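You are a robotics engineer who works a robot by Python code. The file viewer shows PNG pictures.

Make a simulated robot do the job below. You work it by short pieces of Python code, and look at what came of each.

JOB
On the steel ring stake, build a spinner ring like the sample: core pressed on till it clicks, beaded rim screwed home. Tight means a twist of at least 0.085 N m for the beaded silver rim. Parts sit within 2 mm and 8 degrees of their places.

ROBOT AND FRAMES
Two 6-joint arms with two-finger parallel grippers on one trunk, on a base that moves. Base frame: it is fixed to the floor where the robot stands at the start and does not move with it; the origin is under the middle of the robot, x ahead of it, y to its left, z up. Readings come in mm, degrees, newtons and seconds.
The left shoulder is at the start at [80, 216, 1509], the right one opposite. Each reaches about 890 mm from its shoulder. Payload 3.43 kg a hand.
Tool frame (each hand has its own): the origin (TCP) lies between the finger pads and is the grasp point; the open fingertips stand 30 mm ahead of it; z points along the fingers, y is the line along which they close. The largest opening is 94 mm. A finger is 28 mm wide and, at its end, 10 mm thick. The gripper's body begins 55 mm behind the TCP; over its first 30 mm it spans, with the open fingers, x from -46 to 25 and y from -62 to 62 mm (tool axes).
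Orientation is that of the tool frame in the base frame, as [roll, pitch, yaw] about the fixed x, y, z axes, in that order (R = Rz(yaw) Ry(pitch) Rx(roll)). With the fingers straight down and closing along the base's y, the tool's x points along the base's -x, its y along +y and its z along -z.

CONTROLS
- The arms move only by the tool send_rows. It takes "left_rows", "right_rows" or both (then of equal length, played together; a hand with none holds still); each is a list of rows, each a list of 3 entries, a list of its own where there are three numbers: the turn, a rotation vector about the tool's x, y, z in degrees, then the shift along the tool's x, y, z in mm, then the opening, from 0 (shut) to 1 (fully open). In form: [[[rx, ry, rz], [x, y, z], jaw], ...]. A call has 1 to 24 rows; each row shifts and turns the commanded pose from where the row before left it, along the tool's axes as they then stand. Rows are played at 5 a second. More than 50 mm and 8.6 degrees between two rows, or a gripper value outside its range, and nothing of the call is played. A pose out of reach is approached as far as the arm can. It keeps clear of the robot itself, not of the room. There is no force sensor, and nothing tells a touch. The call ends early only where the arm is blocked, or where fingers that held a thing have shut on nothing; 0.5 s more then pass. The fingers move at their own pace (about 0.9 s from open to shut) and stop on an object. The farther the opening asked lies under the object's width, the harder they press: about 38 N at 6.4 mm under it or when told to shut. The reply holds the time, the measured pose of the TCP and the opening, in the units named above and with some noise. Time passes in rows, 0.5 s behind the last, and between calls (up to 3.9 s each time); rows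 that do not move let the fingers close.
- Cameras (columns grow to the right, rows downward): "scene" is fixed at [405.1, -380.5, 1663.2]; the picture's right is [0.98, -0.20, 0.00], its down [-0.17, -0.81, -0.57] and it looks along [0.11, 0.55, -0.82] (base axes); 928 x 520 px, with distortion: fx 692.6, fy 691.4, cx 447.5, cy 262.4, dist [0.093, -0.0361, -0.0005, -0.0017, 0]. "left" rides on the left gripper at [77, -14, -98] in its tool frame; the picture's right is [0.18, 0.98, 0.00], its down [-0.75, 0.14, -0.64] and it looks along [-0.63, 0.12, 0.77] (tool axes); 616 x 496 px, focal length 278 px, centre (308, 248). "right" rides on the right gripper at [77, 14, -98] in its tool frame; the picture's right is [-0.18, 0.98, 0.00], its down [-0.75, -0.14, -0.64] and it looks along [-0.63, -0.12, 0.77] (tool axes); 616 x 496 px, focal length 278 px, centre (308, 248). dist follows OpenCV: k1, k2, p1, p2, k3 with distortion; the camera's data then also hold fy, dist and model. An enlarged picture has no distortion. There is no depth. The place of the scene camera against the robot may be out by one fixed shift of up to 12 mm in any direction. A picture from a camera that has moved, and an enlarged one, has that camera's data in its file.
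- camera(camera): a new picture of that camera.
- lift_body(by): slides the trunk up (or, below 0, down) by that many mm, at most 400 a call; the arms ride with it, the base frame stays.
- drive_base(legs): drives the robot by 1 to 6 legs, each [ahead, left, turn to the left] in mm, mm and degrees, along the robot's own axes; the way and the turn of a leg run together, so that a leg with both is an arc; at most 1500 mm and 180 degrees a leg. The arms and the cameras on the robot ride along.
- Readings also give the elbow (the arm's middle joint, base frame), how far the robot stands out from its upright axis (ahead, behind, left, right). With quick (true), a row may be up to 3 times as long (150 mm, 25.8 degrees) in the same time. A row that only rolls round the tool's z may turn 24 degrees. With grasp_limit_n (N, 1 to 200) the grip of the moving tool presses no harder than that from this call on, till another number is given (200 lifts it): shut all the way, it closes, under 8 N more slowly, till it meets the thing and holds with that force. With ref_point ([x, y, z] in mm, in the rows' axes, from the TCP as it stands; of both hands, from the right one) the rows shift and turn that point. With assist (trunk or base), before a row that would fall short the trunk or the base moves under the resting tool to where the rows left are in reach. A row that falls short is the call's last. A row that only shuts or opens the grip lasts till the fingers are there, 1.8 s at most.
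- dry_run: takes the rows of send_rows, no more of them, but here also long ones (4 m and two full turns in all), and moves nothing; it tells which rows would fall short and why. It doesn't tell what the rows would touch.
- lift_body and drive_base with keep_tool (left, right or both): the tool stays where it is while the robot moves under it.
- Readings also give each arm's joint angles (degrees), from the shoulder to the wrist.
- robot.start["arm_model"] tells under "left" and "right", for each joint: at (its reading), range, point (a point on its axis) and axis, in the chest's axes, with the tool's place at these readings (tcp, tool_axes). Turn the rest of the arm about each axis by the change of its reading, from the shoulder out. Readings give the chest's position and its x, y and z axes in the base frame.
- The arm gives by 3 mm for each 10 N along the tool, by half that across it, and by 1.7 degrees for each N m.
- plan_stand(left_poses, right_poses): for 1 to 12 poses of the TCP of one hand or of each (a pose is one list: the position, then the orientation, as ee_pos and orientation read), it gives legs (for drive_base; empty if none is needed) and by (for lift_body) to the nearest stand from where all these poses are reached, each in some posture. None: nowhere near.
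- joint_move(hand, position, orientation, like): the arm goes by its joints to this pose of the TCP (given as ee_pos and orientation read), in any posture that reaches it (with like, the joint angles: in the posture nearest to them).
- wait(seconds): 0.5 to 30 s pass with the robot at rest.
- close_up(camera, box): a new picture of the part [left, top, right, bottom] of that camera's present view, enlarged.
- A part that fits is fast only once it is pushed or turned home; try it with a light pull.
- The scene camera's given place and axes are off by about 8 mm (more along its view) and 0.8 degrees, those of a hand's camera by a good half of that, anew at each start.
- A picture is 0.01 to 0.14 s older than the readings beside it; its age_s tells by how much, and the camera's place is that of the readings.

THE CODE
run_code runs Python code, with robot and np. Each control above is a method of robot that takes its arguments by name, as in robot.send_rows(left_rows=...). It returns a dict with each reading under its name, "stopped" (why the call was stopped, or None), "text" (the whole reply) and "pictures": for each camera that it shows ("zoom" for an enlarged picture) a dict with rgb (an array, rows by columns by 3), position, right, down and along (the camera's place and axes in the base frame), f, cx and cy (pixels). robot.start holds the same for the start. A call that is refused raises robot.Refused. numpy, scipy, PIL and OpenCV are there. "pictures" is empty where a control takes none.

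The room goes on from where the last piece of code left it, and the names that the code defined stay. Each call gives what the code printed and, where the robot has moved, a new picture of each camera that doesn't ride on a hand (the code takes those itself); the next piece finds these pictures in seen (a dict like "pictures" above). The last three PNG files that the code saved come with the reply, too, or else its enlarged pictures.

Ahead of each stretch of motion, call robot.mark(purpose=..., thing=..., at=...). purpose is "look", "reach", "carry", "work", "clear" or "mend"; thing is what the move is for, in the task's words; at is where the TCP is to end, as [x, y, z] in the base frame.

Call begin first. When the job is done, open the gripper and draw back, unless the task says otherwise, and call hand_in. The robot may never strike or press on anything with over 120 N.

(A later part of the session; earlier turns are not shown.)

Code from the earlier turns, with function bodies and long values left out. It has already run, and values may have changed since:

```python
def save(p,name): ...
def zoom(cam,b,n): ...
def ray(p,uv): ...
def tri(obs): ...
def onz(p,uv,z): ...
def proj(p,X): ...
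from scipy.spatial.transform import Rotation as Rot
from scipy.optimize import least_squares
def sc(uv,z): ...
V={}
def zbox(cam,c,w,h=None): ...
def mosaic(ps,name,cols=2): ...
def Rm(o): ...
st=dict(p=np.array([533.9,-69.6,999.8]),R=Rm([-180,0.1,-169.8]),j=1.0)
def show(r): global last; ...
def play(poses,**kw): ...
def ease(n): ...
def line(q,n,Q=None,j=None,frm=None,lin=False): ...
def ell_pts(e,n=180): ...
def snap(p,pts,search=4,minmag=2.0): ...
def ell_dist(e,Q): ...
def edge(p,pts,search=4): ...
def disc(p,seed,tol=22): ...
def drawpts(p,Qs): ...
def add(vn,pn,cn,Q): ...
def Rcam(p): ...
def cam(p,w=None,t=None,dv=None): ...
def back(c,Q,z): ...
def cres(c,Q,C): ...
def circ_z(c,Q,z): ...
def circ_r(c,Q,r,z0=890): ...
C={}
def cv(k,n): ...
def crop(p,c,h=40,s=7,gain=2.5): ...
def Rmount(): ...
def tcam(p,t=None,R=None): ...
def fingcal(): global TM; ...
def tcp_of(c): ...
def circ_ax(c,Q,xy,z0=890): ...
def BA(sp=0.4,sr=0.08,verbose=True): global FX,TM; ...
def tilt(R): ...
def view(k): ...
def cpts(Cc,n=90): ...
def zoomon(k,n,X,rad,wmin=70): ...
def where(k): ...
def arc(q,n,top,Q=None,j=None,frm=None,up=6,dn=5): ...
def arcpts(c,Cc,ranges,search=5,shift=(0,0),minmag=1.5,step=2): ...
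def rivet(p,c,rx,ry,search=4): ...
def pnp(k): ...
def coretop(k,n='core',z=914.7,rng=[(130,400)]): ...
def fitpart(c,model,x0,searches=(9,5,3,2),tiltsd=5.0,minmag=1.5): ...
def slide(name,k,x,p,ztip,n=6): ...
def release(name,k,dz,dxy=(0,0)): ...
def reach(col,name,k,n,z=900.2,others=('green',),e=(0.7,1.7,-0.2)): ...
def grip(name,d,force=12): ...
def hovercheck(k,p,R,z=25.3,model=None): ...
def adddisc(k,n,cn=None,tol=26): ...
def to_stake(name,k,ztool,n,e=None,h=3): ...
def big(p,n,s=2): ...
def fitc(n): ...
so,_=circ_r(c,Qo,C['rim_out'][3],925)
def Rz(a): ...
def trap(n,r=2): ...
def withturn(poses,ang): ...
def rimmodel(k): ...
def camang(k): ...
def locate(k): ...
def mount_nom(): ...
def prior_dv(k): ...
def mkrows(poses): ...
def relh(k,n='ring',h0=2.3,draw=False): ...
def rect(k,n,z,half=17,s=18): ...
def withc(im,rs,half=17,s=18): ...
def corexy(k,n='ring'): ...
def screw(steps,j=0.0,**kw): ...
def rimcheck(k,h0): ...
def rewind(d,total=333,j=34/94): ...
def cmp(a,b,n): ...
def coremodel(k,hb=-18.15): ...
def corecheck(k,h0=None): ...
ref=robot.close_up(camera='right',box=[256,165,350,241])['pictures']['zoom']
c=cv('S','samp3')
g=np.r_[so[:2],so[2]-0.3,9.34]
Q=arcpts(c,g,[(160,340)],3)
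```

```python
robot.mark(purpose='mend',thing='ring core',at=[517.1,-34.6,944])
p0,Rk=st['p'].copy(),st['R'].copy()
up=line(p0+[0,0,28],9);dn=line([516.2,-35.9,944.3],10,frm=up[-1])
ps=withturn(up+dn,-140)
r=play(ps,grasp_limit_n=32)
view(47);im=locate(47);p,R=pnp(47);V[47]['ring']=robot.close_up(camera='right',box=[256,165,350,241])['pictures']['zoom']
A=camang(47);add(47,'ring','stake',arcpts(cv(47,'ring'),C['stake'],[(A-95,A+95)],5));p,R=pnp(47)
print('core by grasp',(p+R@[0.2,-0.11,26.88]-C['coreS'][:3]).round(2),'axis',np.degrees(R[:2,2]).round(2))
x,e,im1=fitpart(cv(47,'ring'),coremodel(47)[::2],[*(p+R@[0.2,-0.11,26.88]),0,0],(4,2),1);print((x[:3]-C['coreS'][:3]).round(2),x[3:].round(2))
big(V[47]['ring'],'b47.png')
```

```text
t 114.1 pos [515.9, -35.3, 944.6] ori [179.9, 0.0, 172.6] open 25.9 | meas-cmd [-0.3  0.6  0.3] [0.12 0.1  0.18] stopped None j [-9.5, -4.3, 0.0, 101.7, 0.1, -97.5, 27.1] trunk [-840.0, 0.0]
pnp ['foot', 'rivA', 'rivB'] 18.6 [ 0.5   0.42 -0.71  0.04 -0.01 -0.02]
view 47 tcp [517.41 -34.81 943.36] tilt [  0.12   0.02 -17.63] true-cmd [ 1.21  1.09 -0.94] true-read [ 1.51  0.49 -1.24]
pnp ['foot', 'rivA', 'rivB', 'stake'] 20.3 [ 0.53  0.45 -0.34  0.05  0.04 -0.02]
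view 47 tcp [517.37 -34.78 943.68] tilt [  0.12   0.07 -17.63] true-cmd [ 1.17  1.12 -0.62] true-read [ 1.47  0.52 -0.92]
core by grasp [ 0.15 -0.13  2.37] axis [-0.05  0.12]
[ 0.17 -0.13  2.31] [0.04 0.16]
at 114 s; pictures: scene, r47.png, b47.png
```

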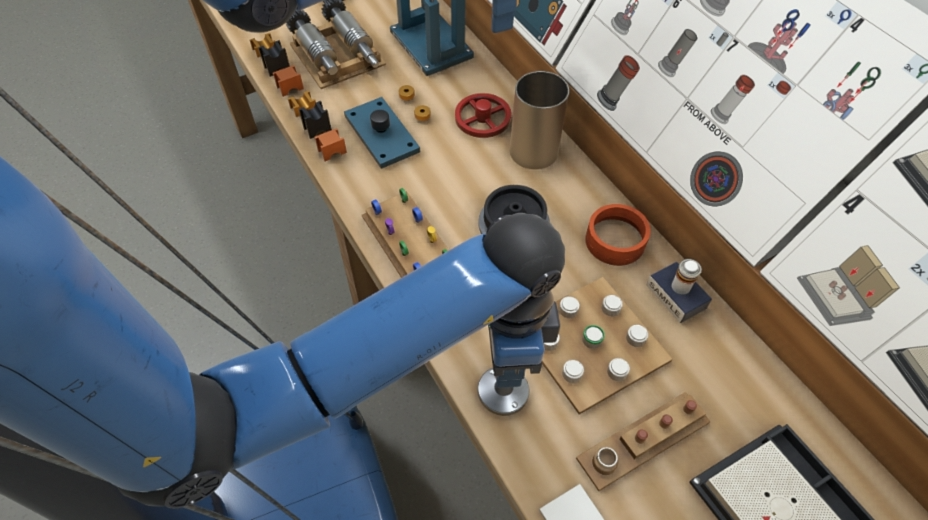

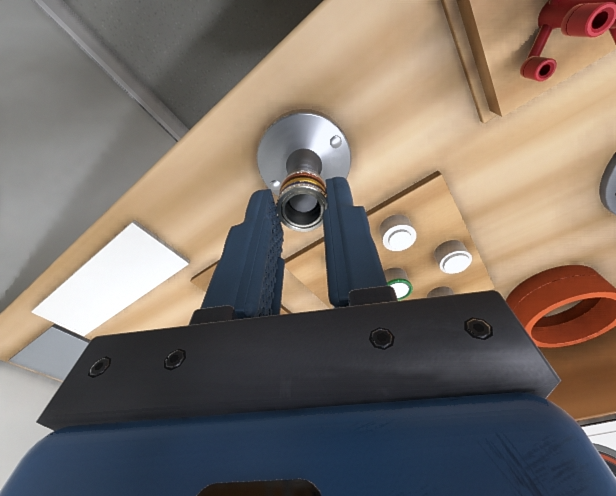

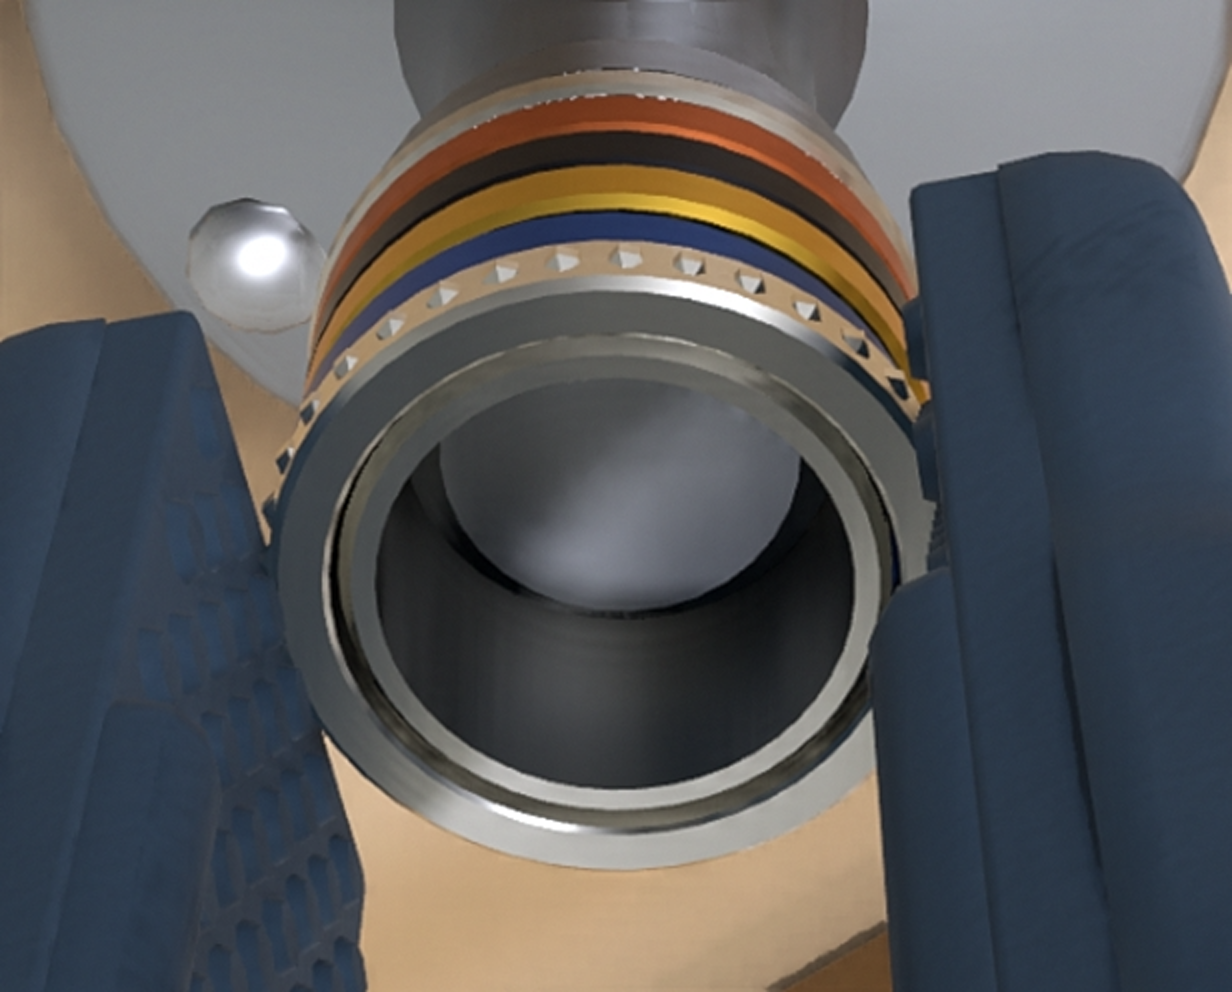

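```python
robot.mark(purpose='work',thing='ring core',at=[517.2,-34.6,941.3])
r=screw([(0,(0,0,-1.2)),(0,(0,0,-1.6)),(0,(0,0,-1.3))])
p,R=corecheck(48)
```

```text
t 114.9 pos [518.3, -35.0, 941.7] ori [180.0, 0.0, 172.5] open 25.9 | meas-cmd [2.1 0.9 1.5] [0.02 0.11 0.08] stopped None j [-9.4, -4.4, 0.0, 101.3, 0.1, -96.8, 27.1] trunk [-840.0, 0.0]
pnp ['foot', 'rivA', 'stake'] 13.9 [-0.61 -0.52 -0.05  0.11 -0.01 -0.05]
view 48 tcp [517.69 -34.68 941.04] tilt [  0.14  -0.03 -17.72] true-cmd [1.49 1.22 0.84] true-read [-0.61  0.32 -0.66]
axis [0.05 0.13] lag [0.16 0.07 0.07]
CORE free [ 0.59 -0.04 -0.41] 0.012 143 top@z [0.36 0.07] flange@z [0.38 0.03] in tool [ 0.12 -0.12 27.02]
at 115 s; pictures: scene, r48.png, b48.png
```

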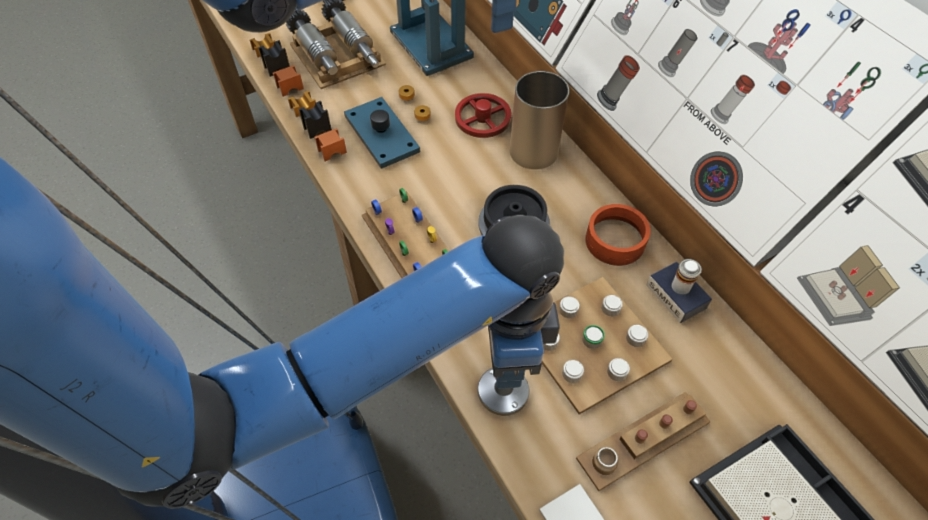

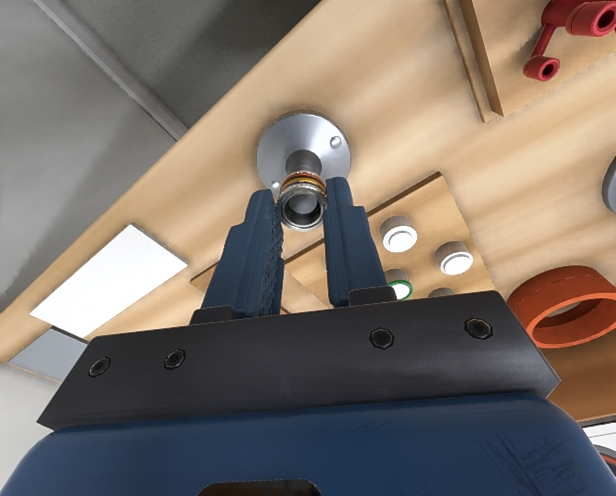

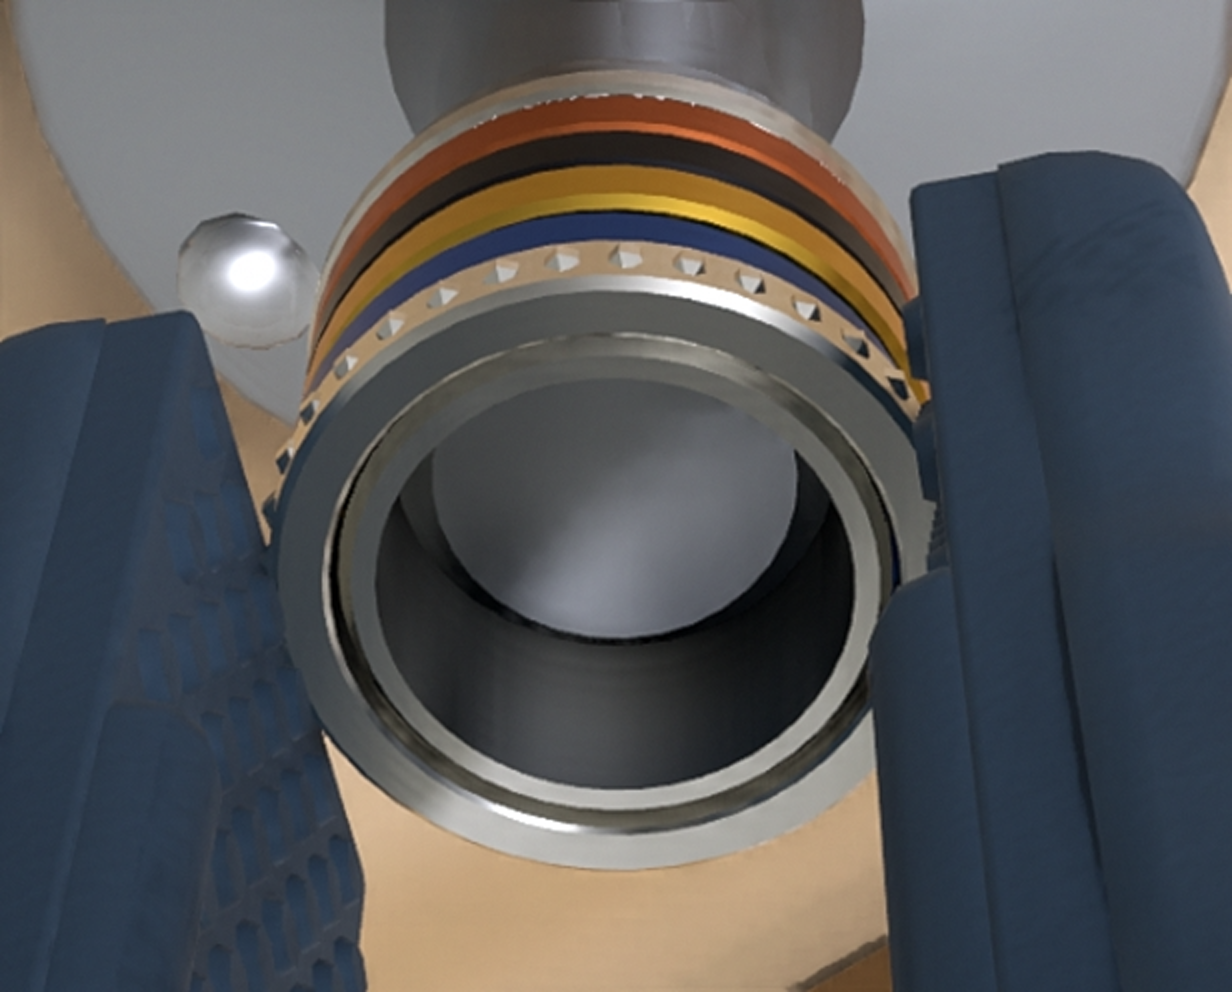

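```python
r=screw([(0,(0,0,-1.5)),(0,(0,0,-1.4))])
p,R=corecheck(49)
```

```text
t 115.4 pos [518.2, -35.0, 941.7] ori [180.0, 0.0, 172.5] open 25.9 | meas-cmd [2.  0.9 4.4] [0.02 0.11 0.08] stopped None j [-9.4, -4.3, 0.0, 101.2, 0.1, -96.8, 27.1] trunk [-840.0, 0.0]
pnp ['foot', 'rivA', 'stake'] 11.4 [-0.59 -0.5  -0.02  0.09 -0.01 -0.04]
view 49 tcp [517.68 -34.67 941.03] tilt [  0.12  -0.03 -17.71] true-cmd [1.48 1.23 3.73] true-read [-0.52  0.33 -0.67]
axis [0.05 0.12] lag [0.14 0.06 0.08]
CORE free [ 0.58 -0.05 -0.42] 0.013 143 top@z [0.35 0.07] flange@z [0.37 0.03] in tool [ 0.11 -0.12 27.02]
at 115 s; pictures: scene, r49.png, b49.png
```

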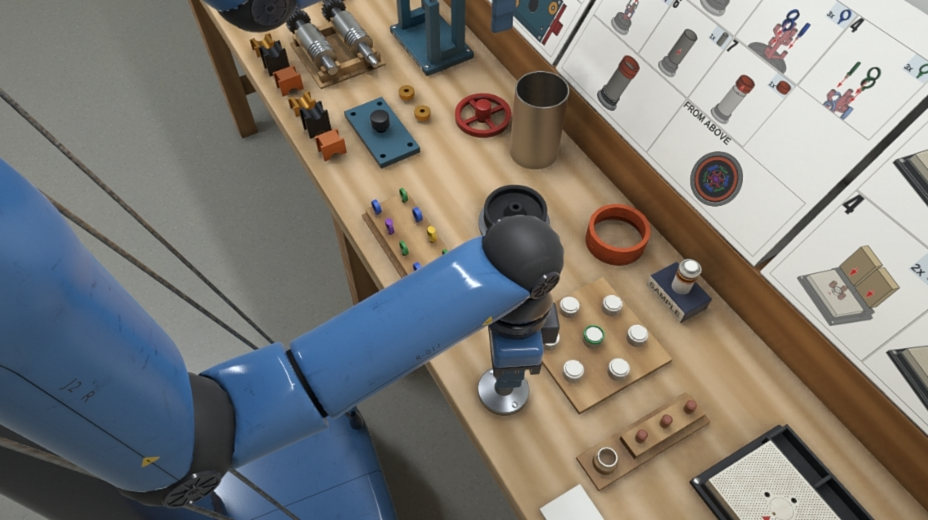

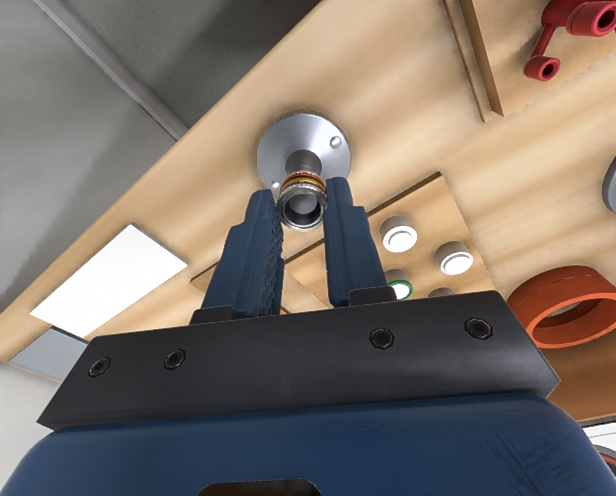

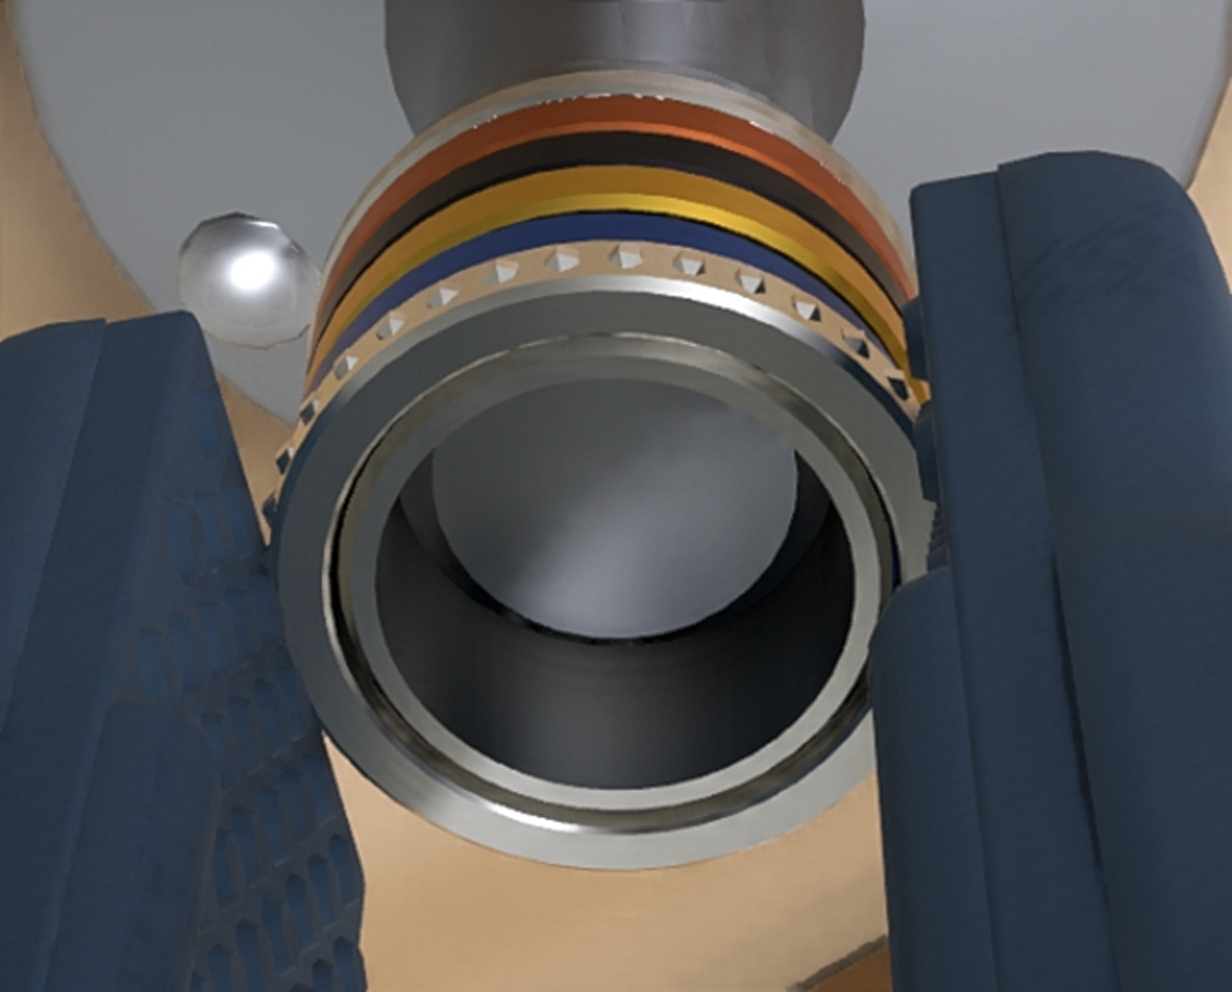

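```python
r=screw([(0,(0,0,-1.6)),(0,(0,0,-1.5))],grasp_limit_n=200)
p,R=corecheck(50)
```

```text
t 116.2 pos [518.1, -35.0, 941.6] ori [179.7, 0.5, 172.6] open 25.8 | meas-cmd [1.9 0.9 7.4] [ 0.25 -0.42  0.19] stopped None j [-9.5, -4.4, 0.0, 101.2, 0.0, -96.4, 27.1] trunk [-840.0, 0.0]
pnp ['foot', 'rivA', 'stake'] 11.6 [-0.24  0.34 -0.56 -0.    0.02 -0.03]
view 50 tcp [517.47 -34.75 940.91] tilt [  0.3   -0.48 -17.64] true-cmd [1.27 1.15 6.71] true-read [-0.63  0.25 -0.69]
axis [0.52 0.22] lag [ 0.24 -0.41  0.14]
CORE free [ 0.6  -0.09 -0.46] 0.013 143 top@z [0.34 0.04] flange@z [0.37 0.  ] in tool [ 0.11 -0.13 26.94]
at 116 s; pictures: scene, r50.png, b50.png
```

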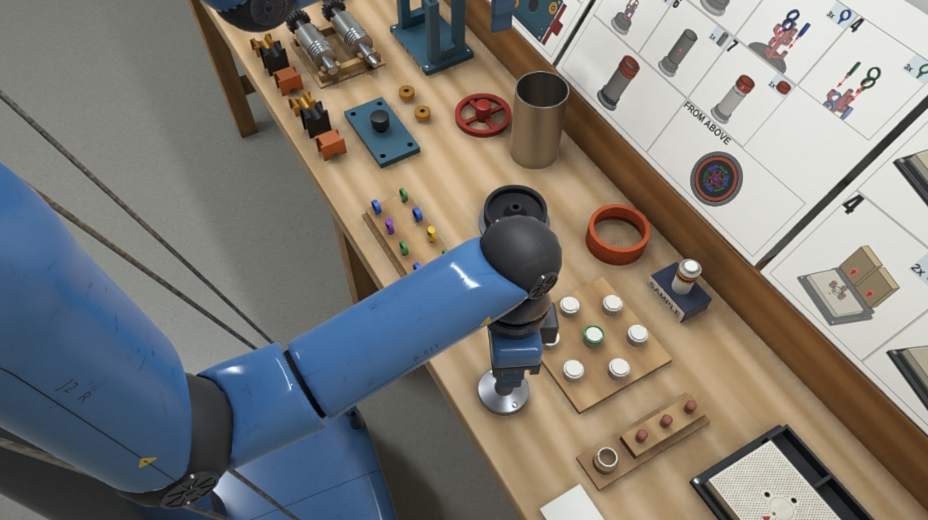

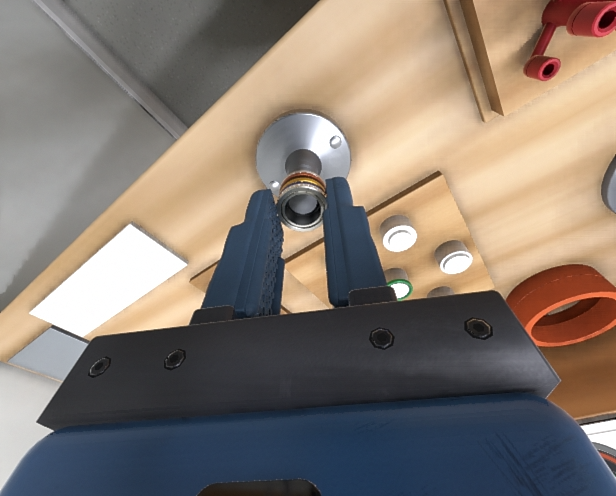

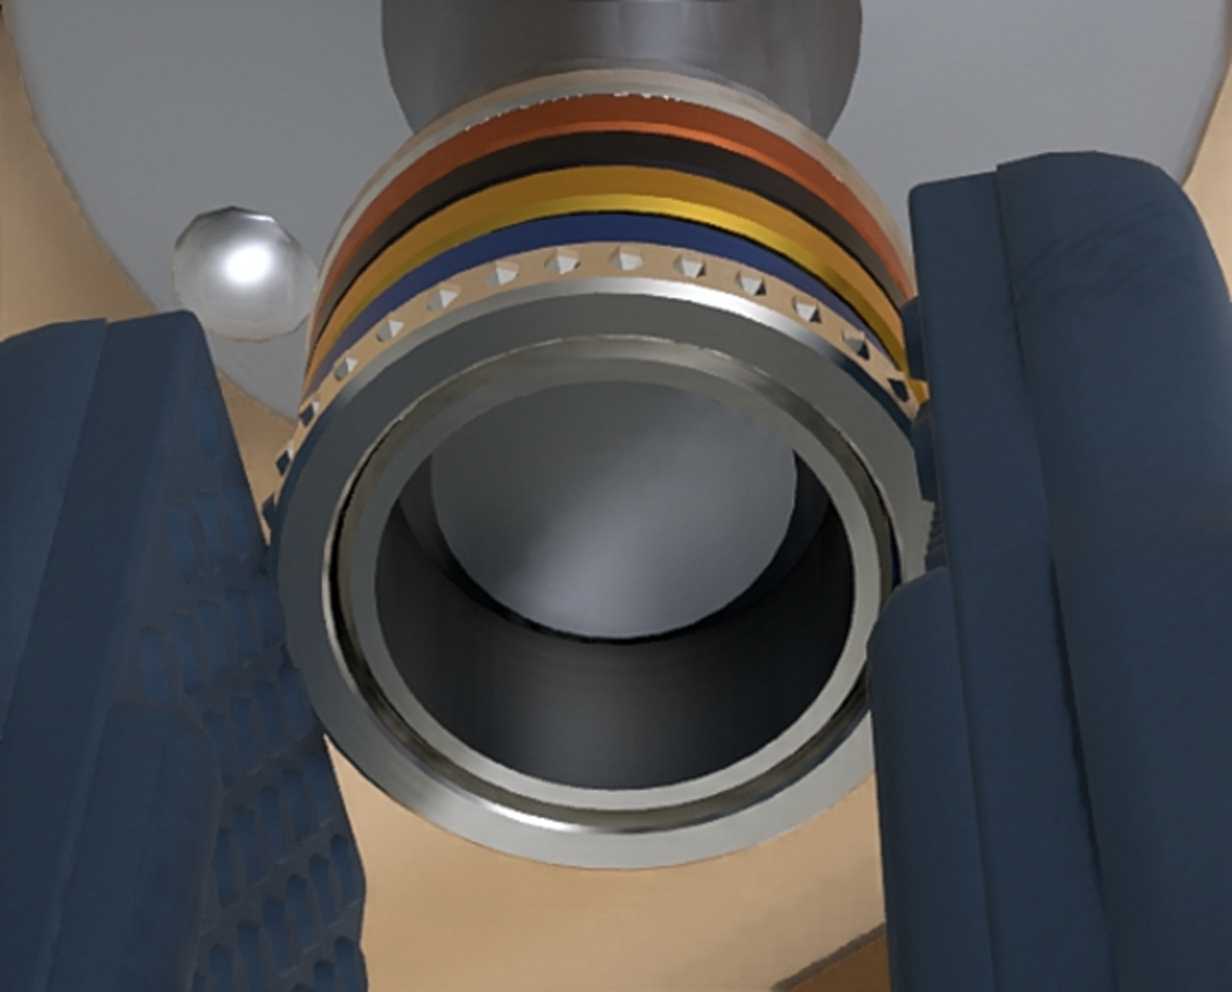

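```python
r=screw([(0,(0,0,-1.6)),(0,(0,0,-1.5))])
p,R=corecheck(51)
```

```text
t 116.8 pos [516.1, -34.2, 940.8] ori [179.7, 0.6, 172.6] open 25.9 | meas-cmd [-0.1  1.7  9.7] [ 0.24 -0.52  0.19] stopped None j [-9.5, -4.4, 0.0, 101.1, 0.0, -96.2, 27.1] trunk [-840.0, 0.0]
pnp ['foot', 'rivA', 'stake'] 13.9 [ 0.45 -0.88 -0.3  -0.03 -0.01 -0.05]
view 51 tcp [516.95 -34.67 940.65] tilt [  0.25  -0.59 -17.65] true-cmd [0.75 1.23 9.55] true-read [ 0.85 -0.47 -0.15]
axis [0.62 0.16] lag [ 0.18 -0.51  0.14]
CORE free [ 0.02 -0.02 -0.02] 0.013 143 top@z [ 0.01 -0.01] flange@z [-0.01  0.  ] in tool [ 0.21 -0.12 26.24]
at 117 s; pictures: scene, r51.png, b51.png
```

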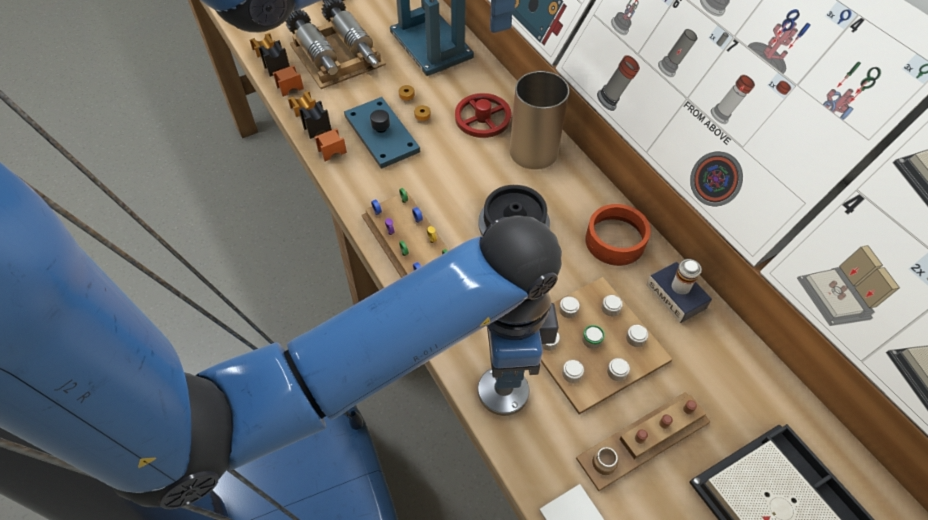

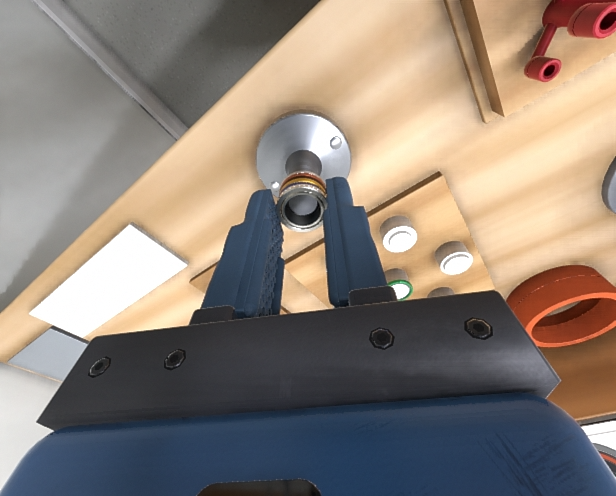

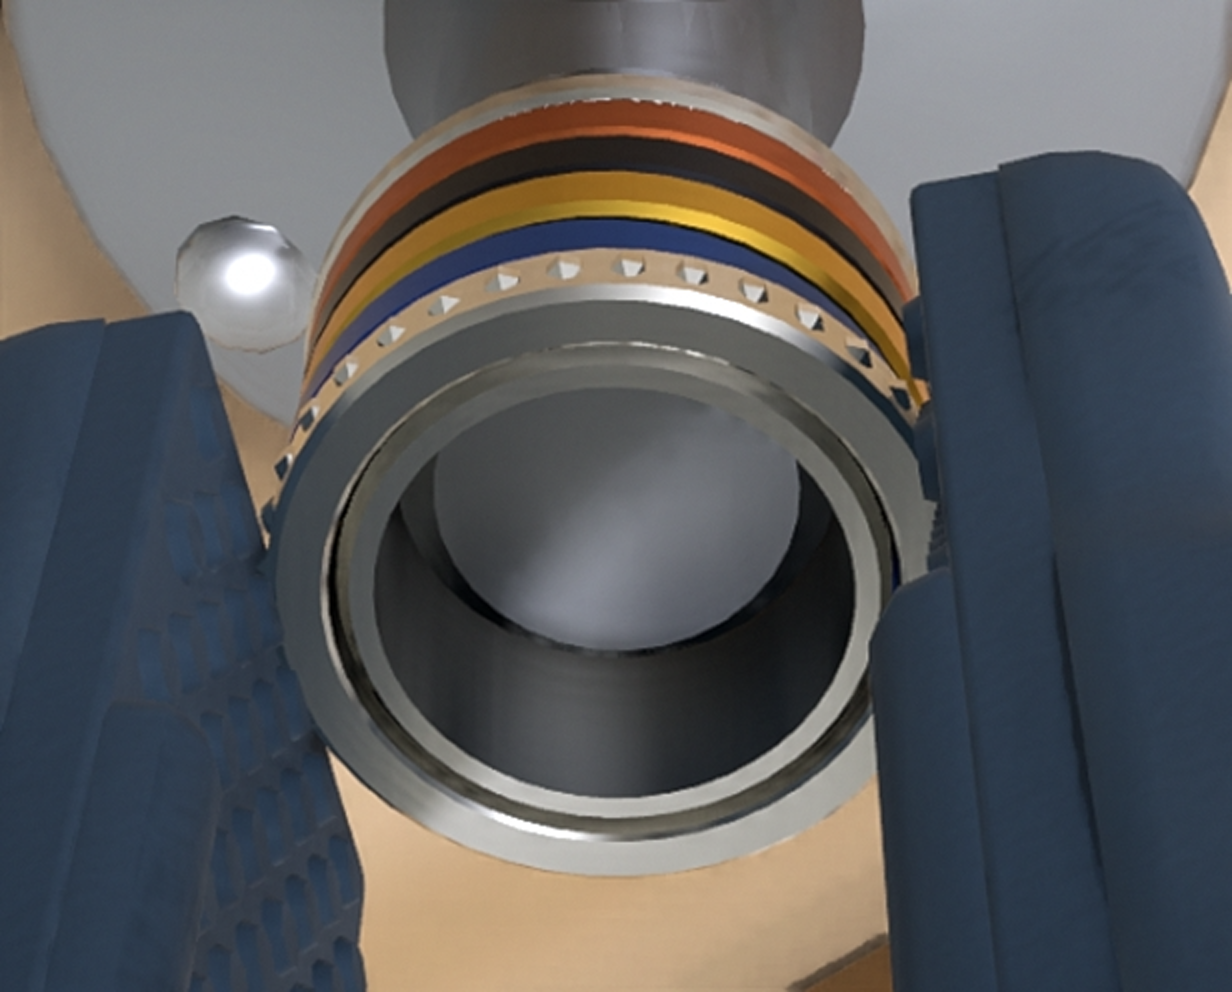

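```python
robot.mark(purpose='work',thing='ring core',at=[517,-34.7,940.7])
p0,Rk=st['p'].copy(),st['R'].copy();Rsq=Rk.copy()
Rt=Rot.from_rotvec(np.radians([0,-0.45,0])).as_matrix()@Rk
r=play(line(p0+[-0.25,0,7.3],7,Rt))
p,R=corecheck(52,0.3)
```

```text
t 118.2 pos [516.2, -34.2, 940.8] ori [179.8, 0.4, 172.6] open 25.8 | meas-cmd [0.25 1.7  2.4 ] [0.17 0.14 0.19] stopped None j [-9.6, -4.5, 0.0, 101.4, -0.1, -96.5, 27.3] trunk [-840.0, 0.0]
pnp ['foot', 'rivA', 'stake'] 9.5 [ 0.17 -0.02  0.03 -0.03  0.02 -0.03]
view 52 tcp [517.15 -34.66 940.52] tilt [  0.13  -0.4  -17.64] true-cmd [1.2  1.24 2.12] true-read [ 0.95 -0.46 -0.28]
axis [0.41 0.07] lag [0.09 0.15 0.14]
CORE free [ 0.15 -0.06 -0.22] 0.015 143 top@z [ 0.02 -0.01] flange@z [ 0.02 -0.01] in tool [ 0.18 -0.13 26.32]
52 core xy off [ 0.02 -0.02] rim over core [0.45 0.29 0.23 0.02] 0.25
at 118 s; pictures: scene, r52.png, b52.png
```

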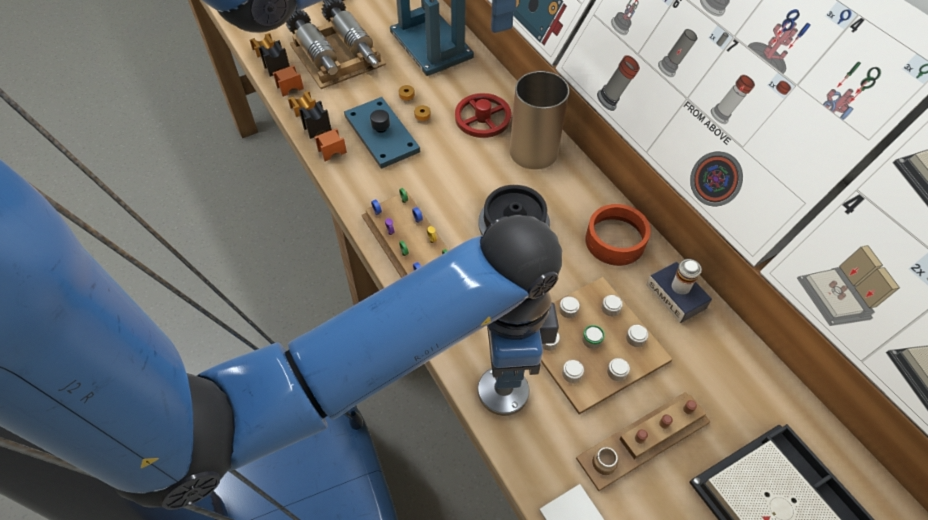

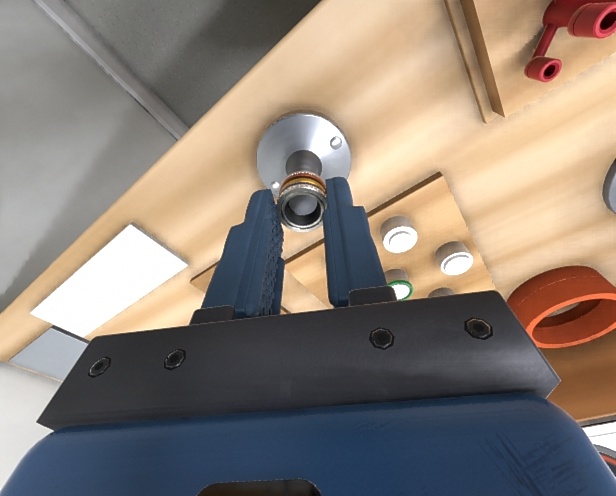

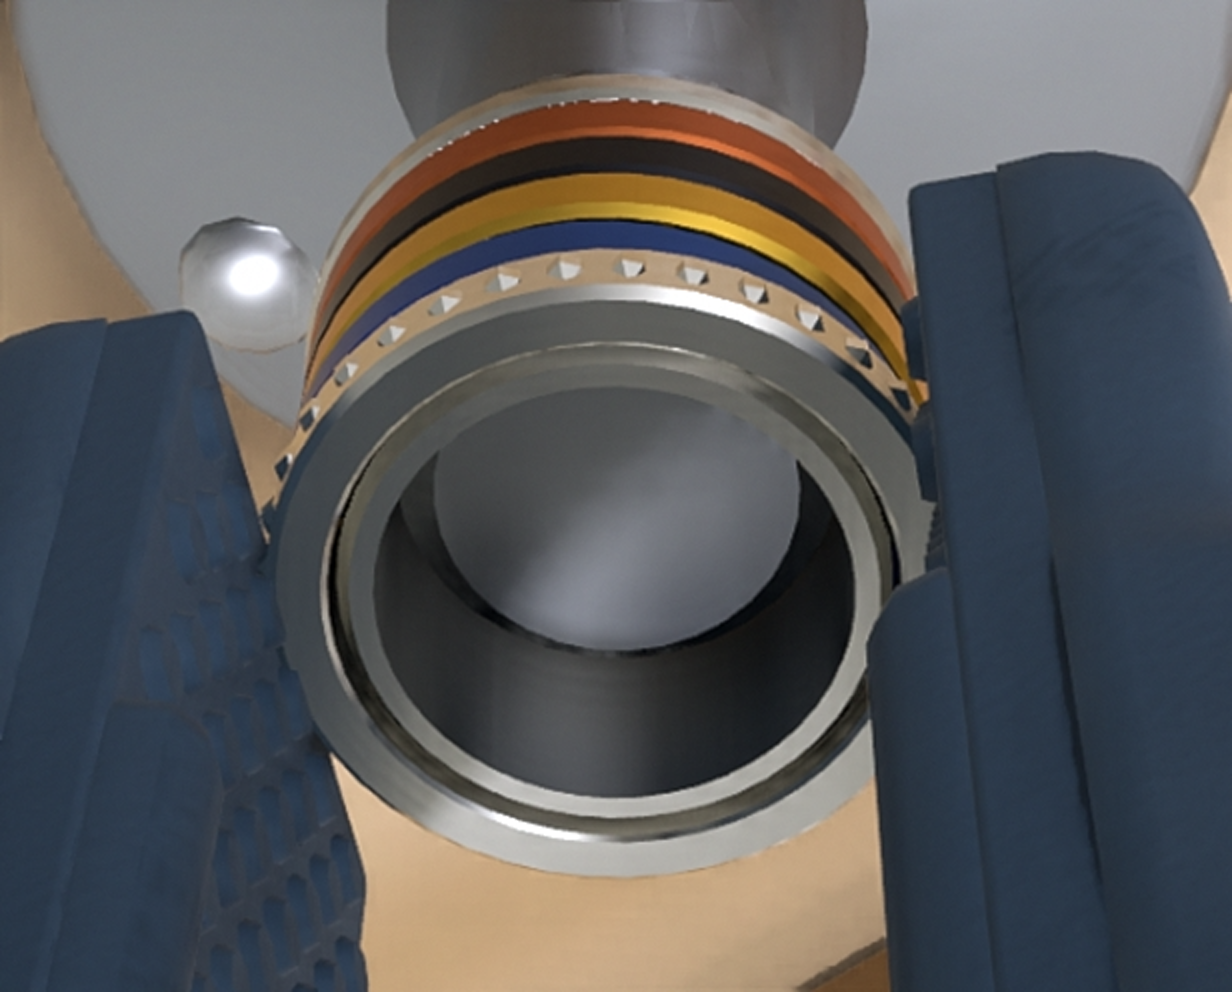

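```python
robot.mark(purpose='work',thing='beaded silver rim',at=[517.1,-34.7,940.5])
r=screw([(0,(0,0,0.7)),3,7,8,8,6,3],grasp_limit_n=15)
p,R=corecheck(53,0.2)
cmp(V[52]['ring'],V[53]['ring'],'cmp53.png')
```

```text
t 120.0 pos [516.2, -34.4, 940.7] ori [179.9, 0.4, 137.5] open 25.9 | meas-cmd [0.25 1.5  1.6 ] [-0.17  0.2   0.08] stopped None j [-9.7, -4.6, 0.0, 101.5, -0.3, -96.5, 62.3] trunk [-840.0, 0.0]
pnp ['foot', 'rivA', 'stake'] 7.4 [ 0.04 -0.2  -0.35  0.06 -0.11  0.  ]
view 53 tcp [517.18 -34.7  940.47] tilt [  0.13  -0.5  -52.7 ] true-cmd [1.23 1.2  1.37] true-read [ 0.98 -0.3  -0.23]
axis [ 0.48 -0.1 ] lag [-0.08  0.08  0.08]
CORE free [ 0.17 -0.   -0.11] 0.014 143 top@z [0.13 0.06] flange@z [0.1  0.04] in tool [ 0.22 -0.11 26.16]
53 core xy off [0.13 0.05] rim over core [0.32 0.25 0.22 0.02] 0.2
at 120 s; pictures: scene, r53.png, b53.png, cmp53.png
```

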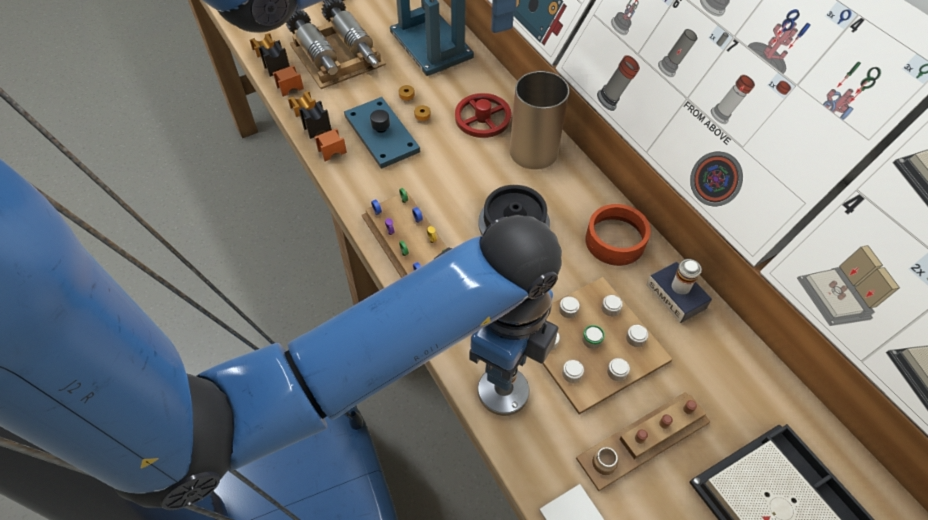

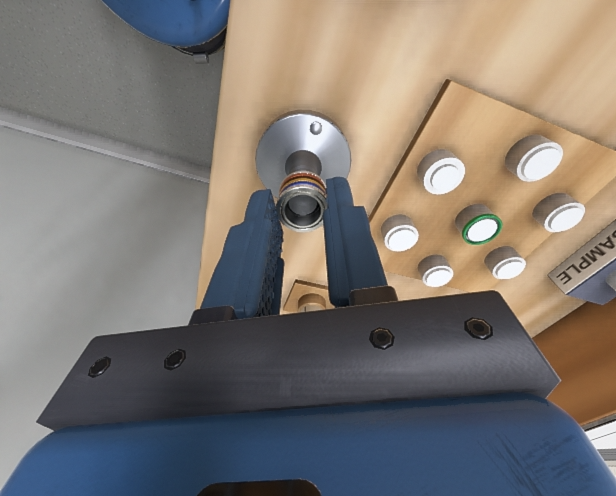

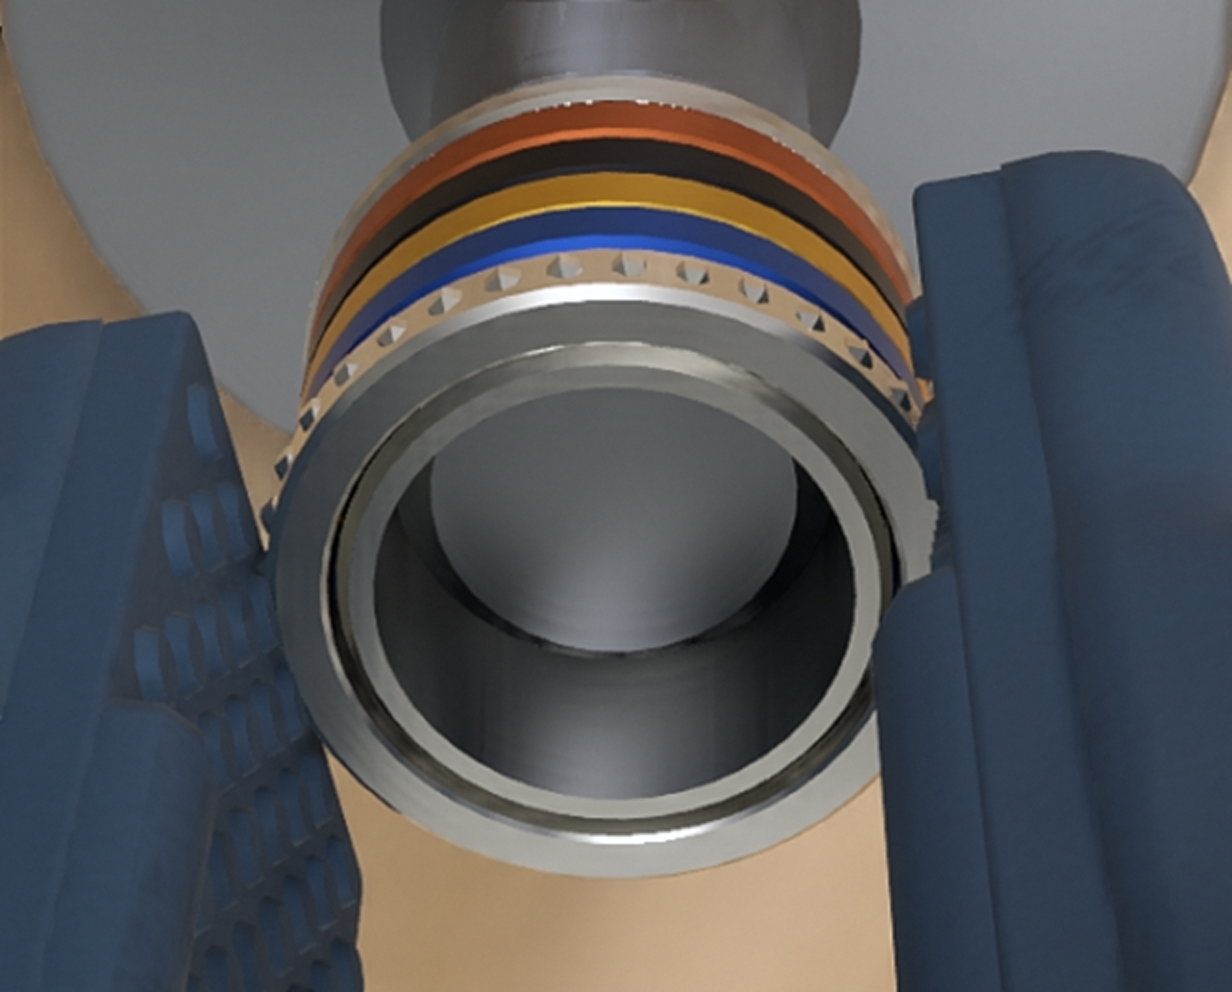

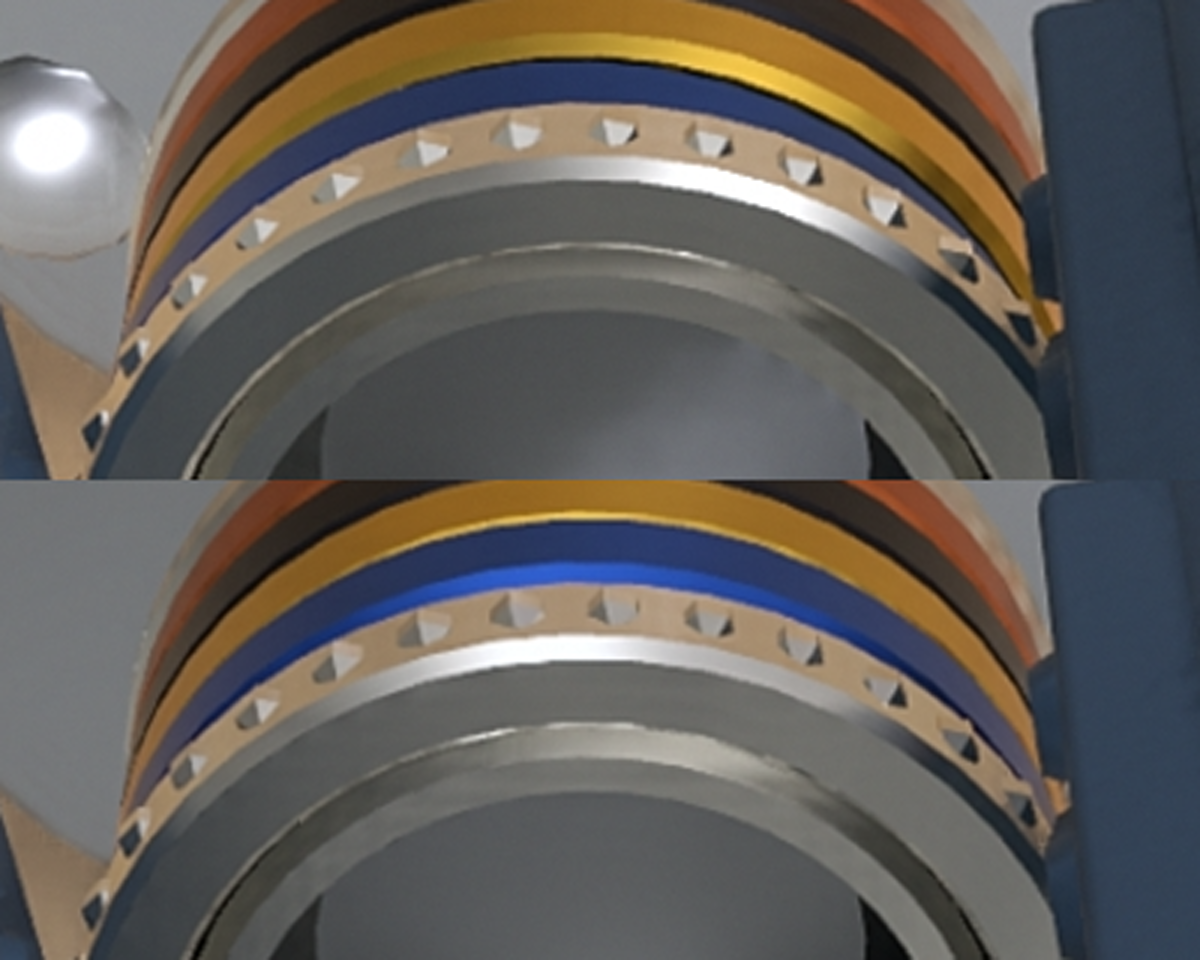

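```python
r=screw([4,9,11,11,11,8,4])
p,R=corecheck(54,0.1)
cmp(V[53]['ring'],V[54]['ring'],'cmp54.png')
```

```text
t 121.6 pos [515.9, -34.2, 940.6] ori [179.5, 0.1, 79.4] open 25.9 | meas-cmd [-0.05  1.7   1.5 ] [-0.17  0.09 -0.02] stopped None j [-9.7, -4.5, 0.0, 101.3, -0.3, -96.5, 120.5] trunk [-840.0, 0.0]
pnp ['foot', 'rivA', 'stake'] 7.5 [ 0.04 -0.1  -0.2  -0.02  0.03  0.05]
view 54 tcp [517.13 -34.57 940.31] tilt [   0.27   -0.46 -110.75] true-cmd [1.18 1.33 1.21] true-read [ 1.23 -0.37 -0.29]
axis [ 0.41 -0.19] lag [-0.17  0.15  0.03]
CORE free [ 0.29  0.29 -0.1 ] 0.014 143 top@z [0.32 0.34] flange@z [0.29 0.34] in tool [ 0.26 -0.09 25.99]
54 core xy off [0.31 0.35] rim over core [ 0.32  0.23  0.34 -0.02] 0.22
at 122 s; pictures: scene, r54.png, b54.png, cmp54.png
```

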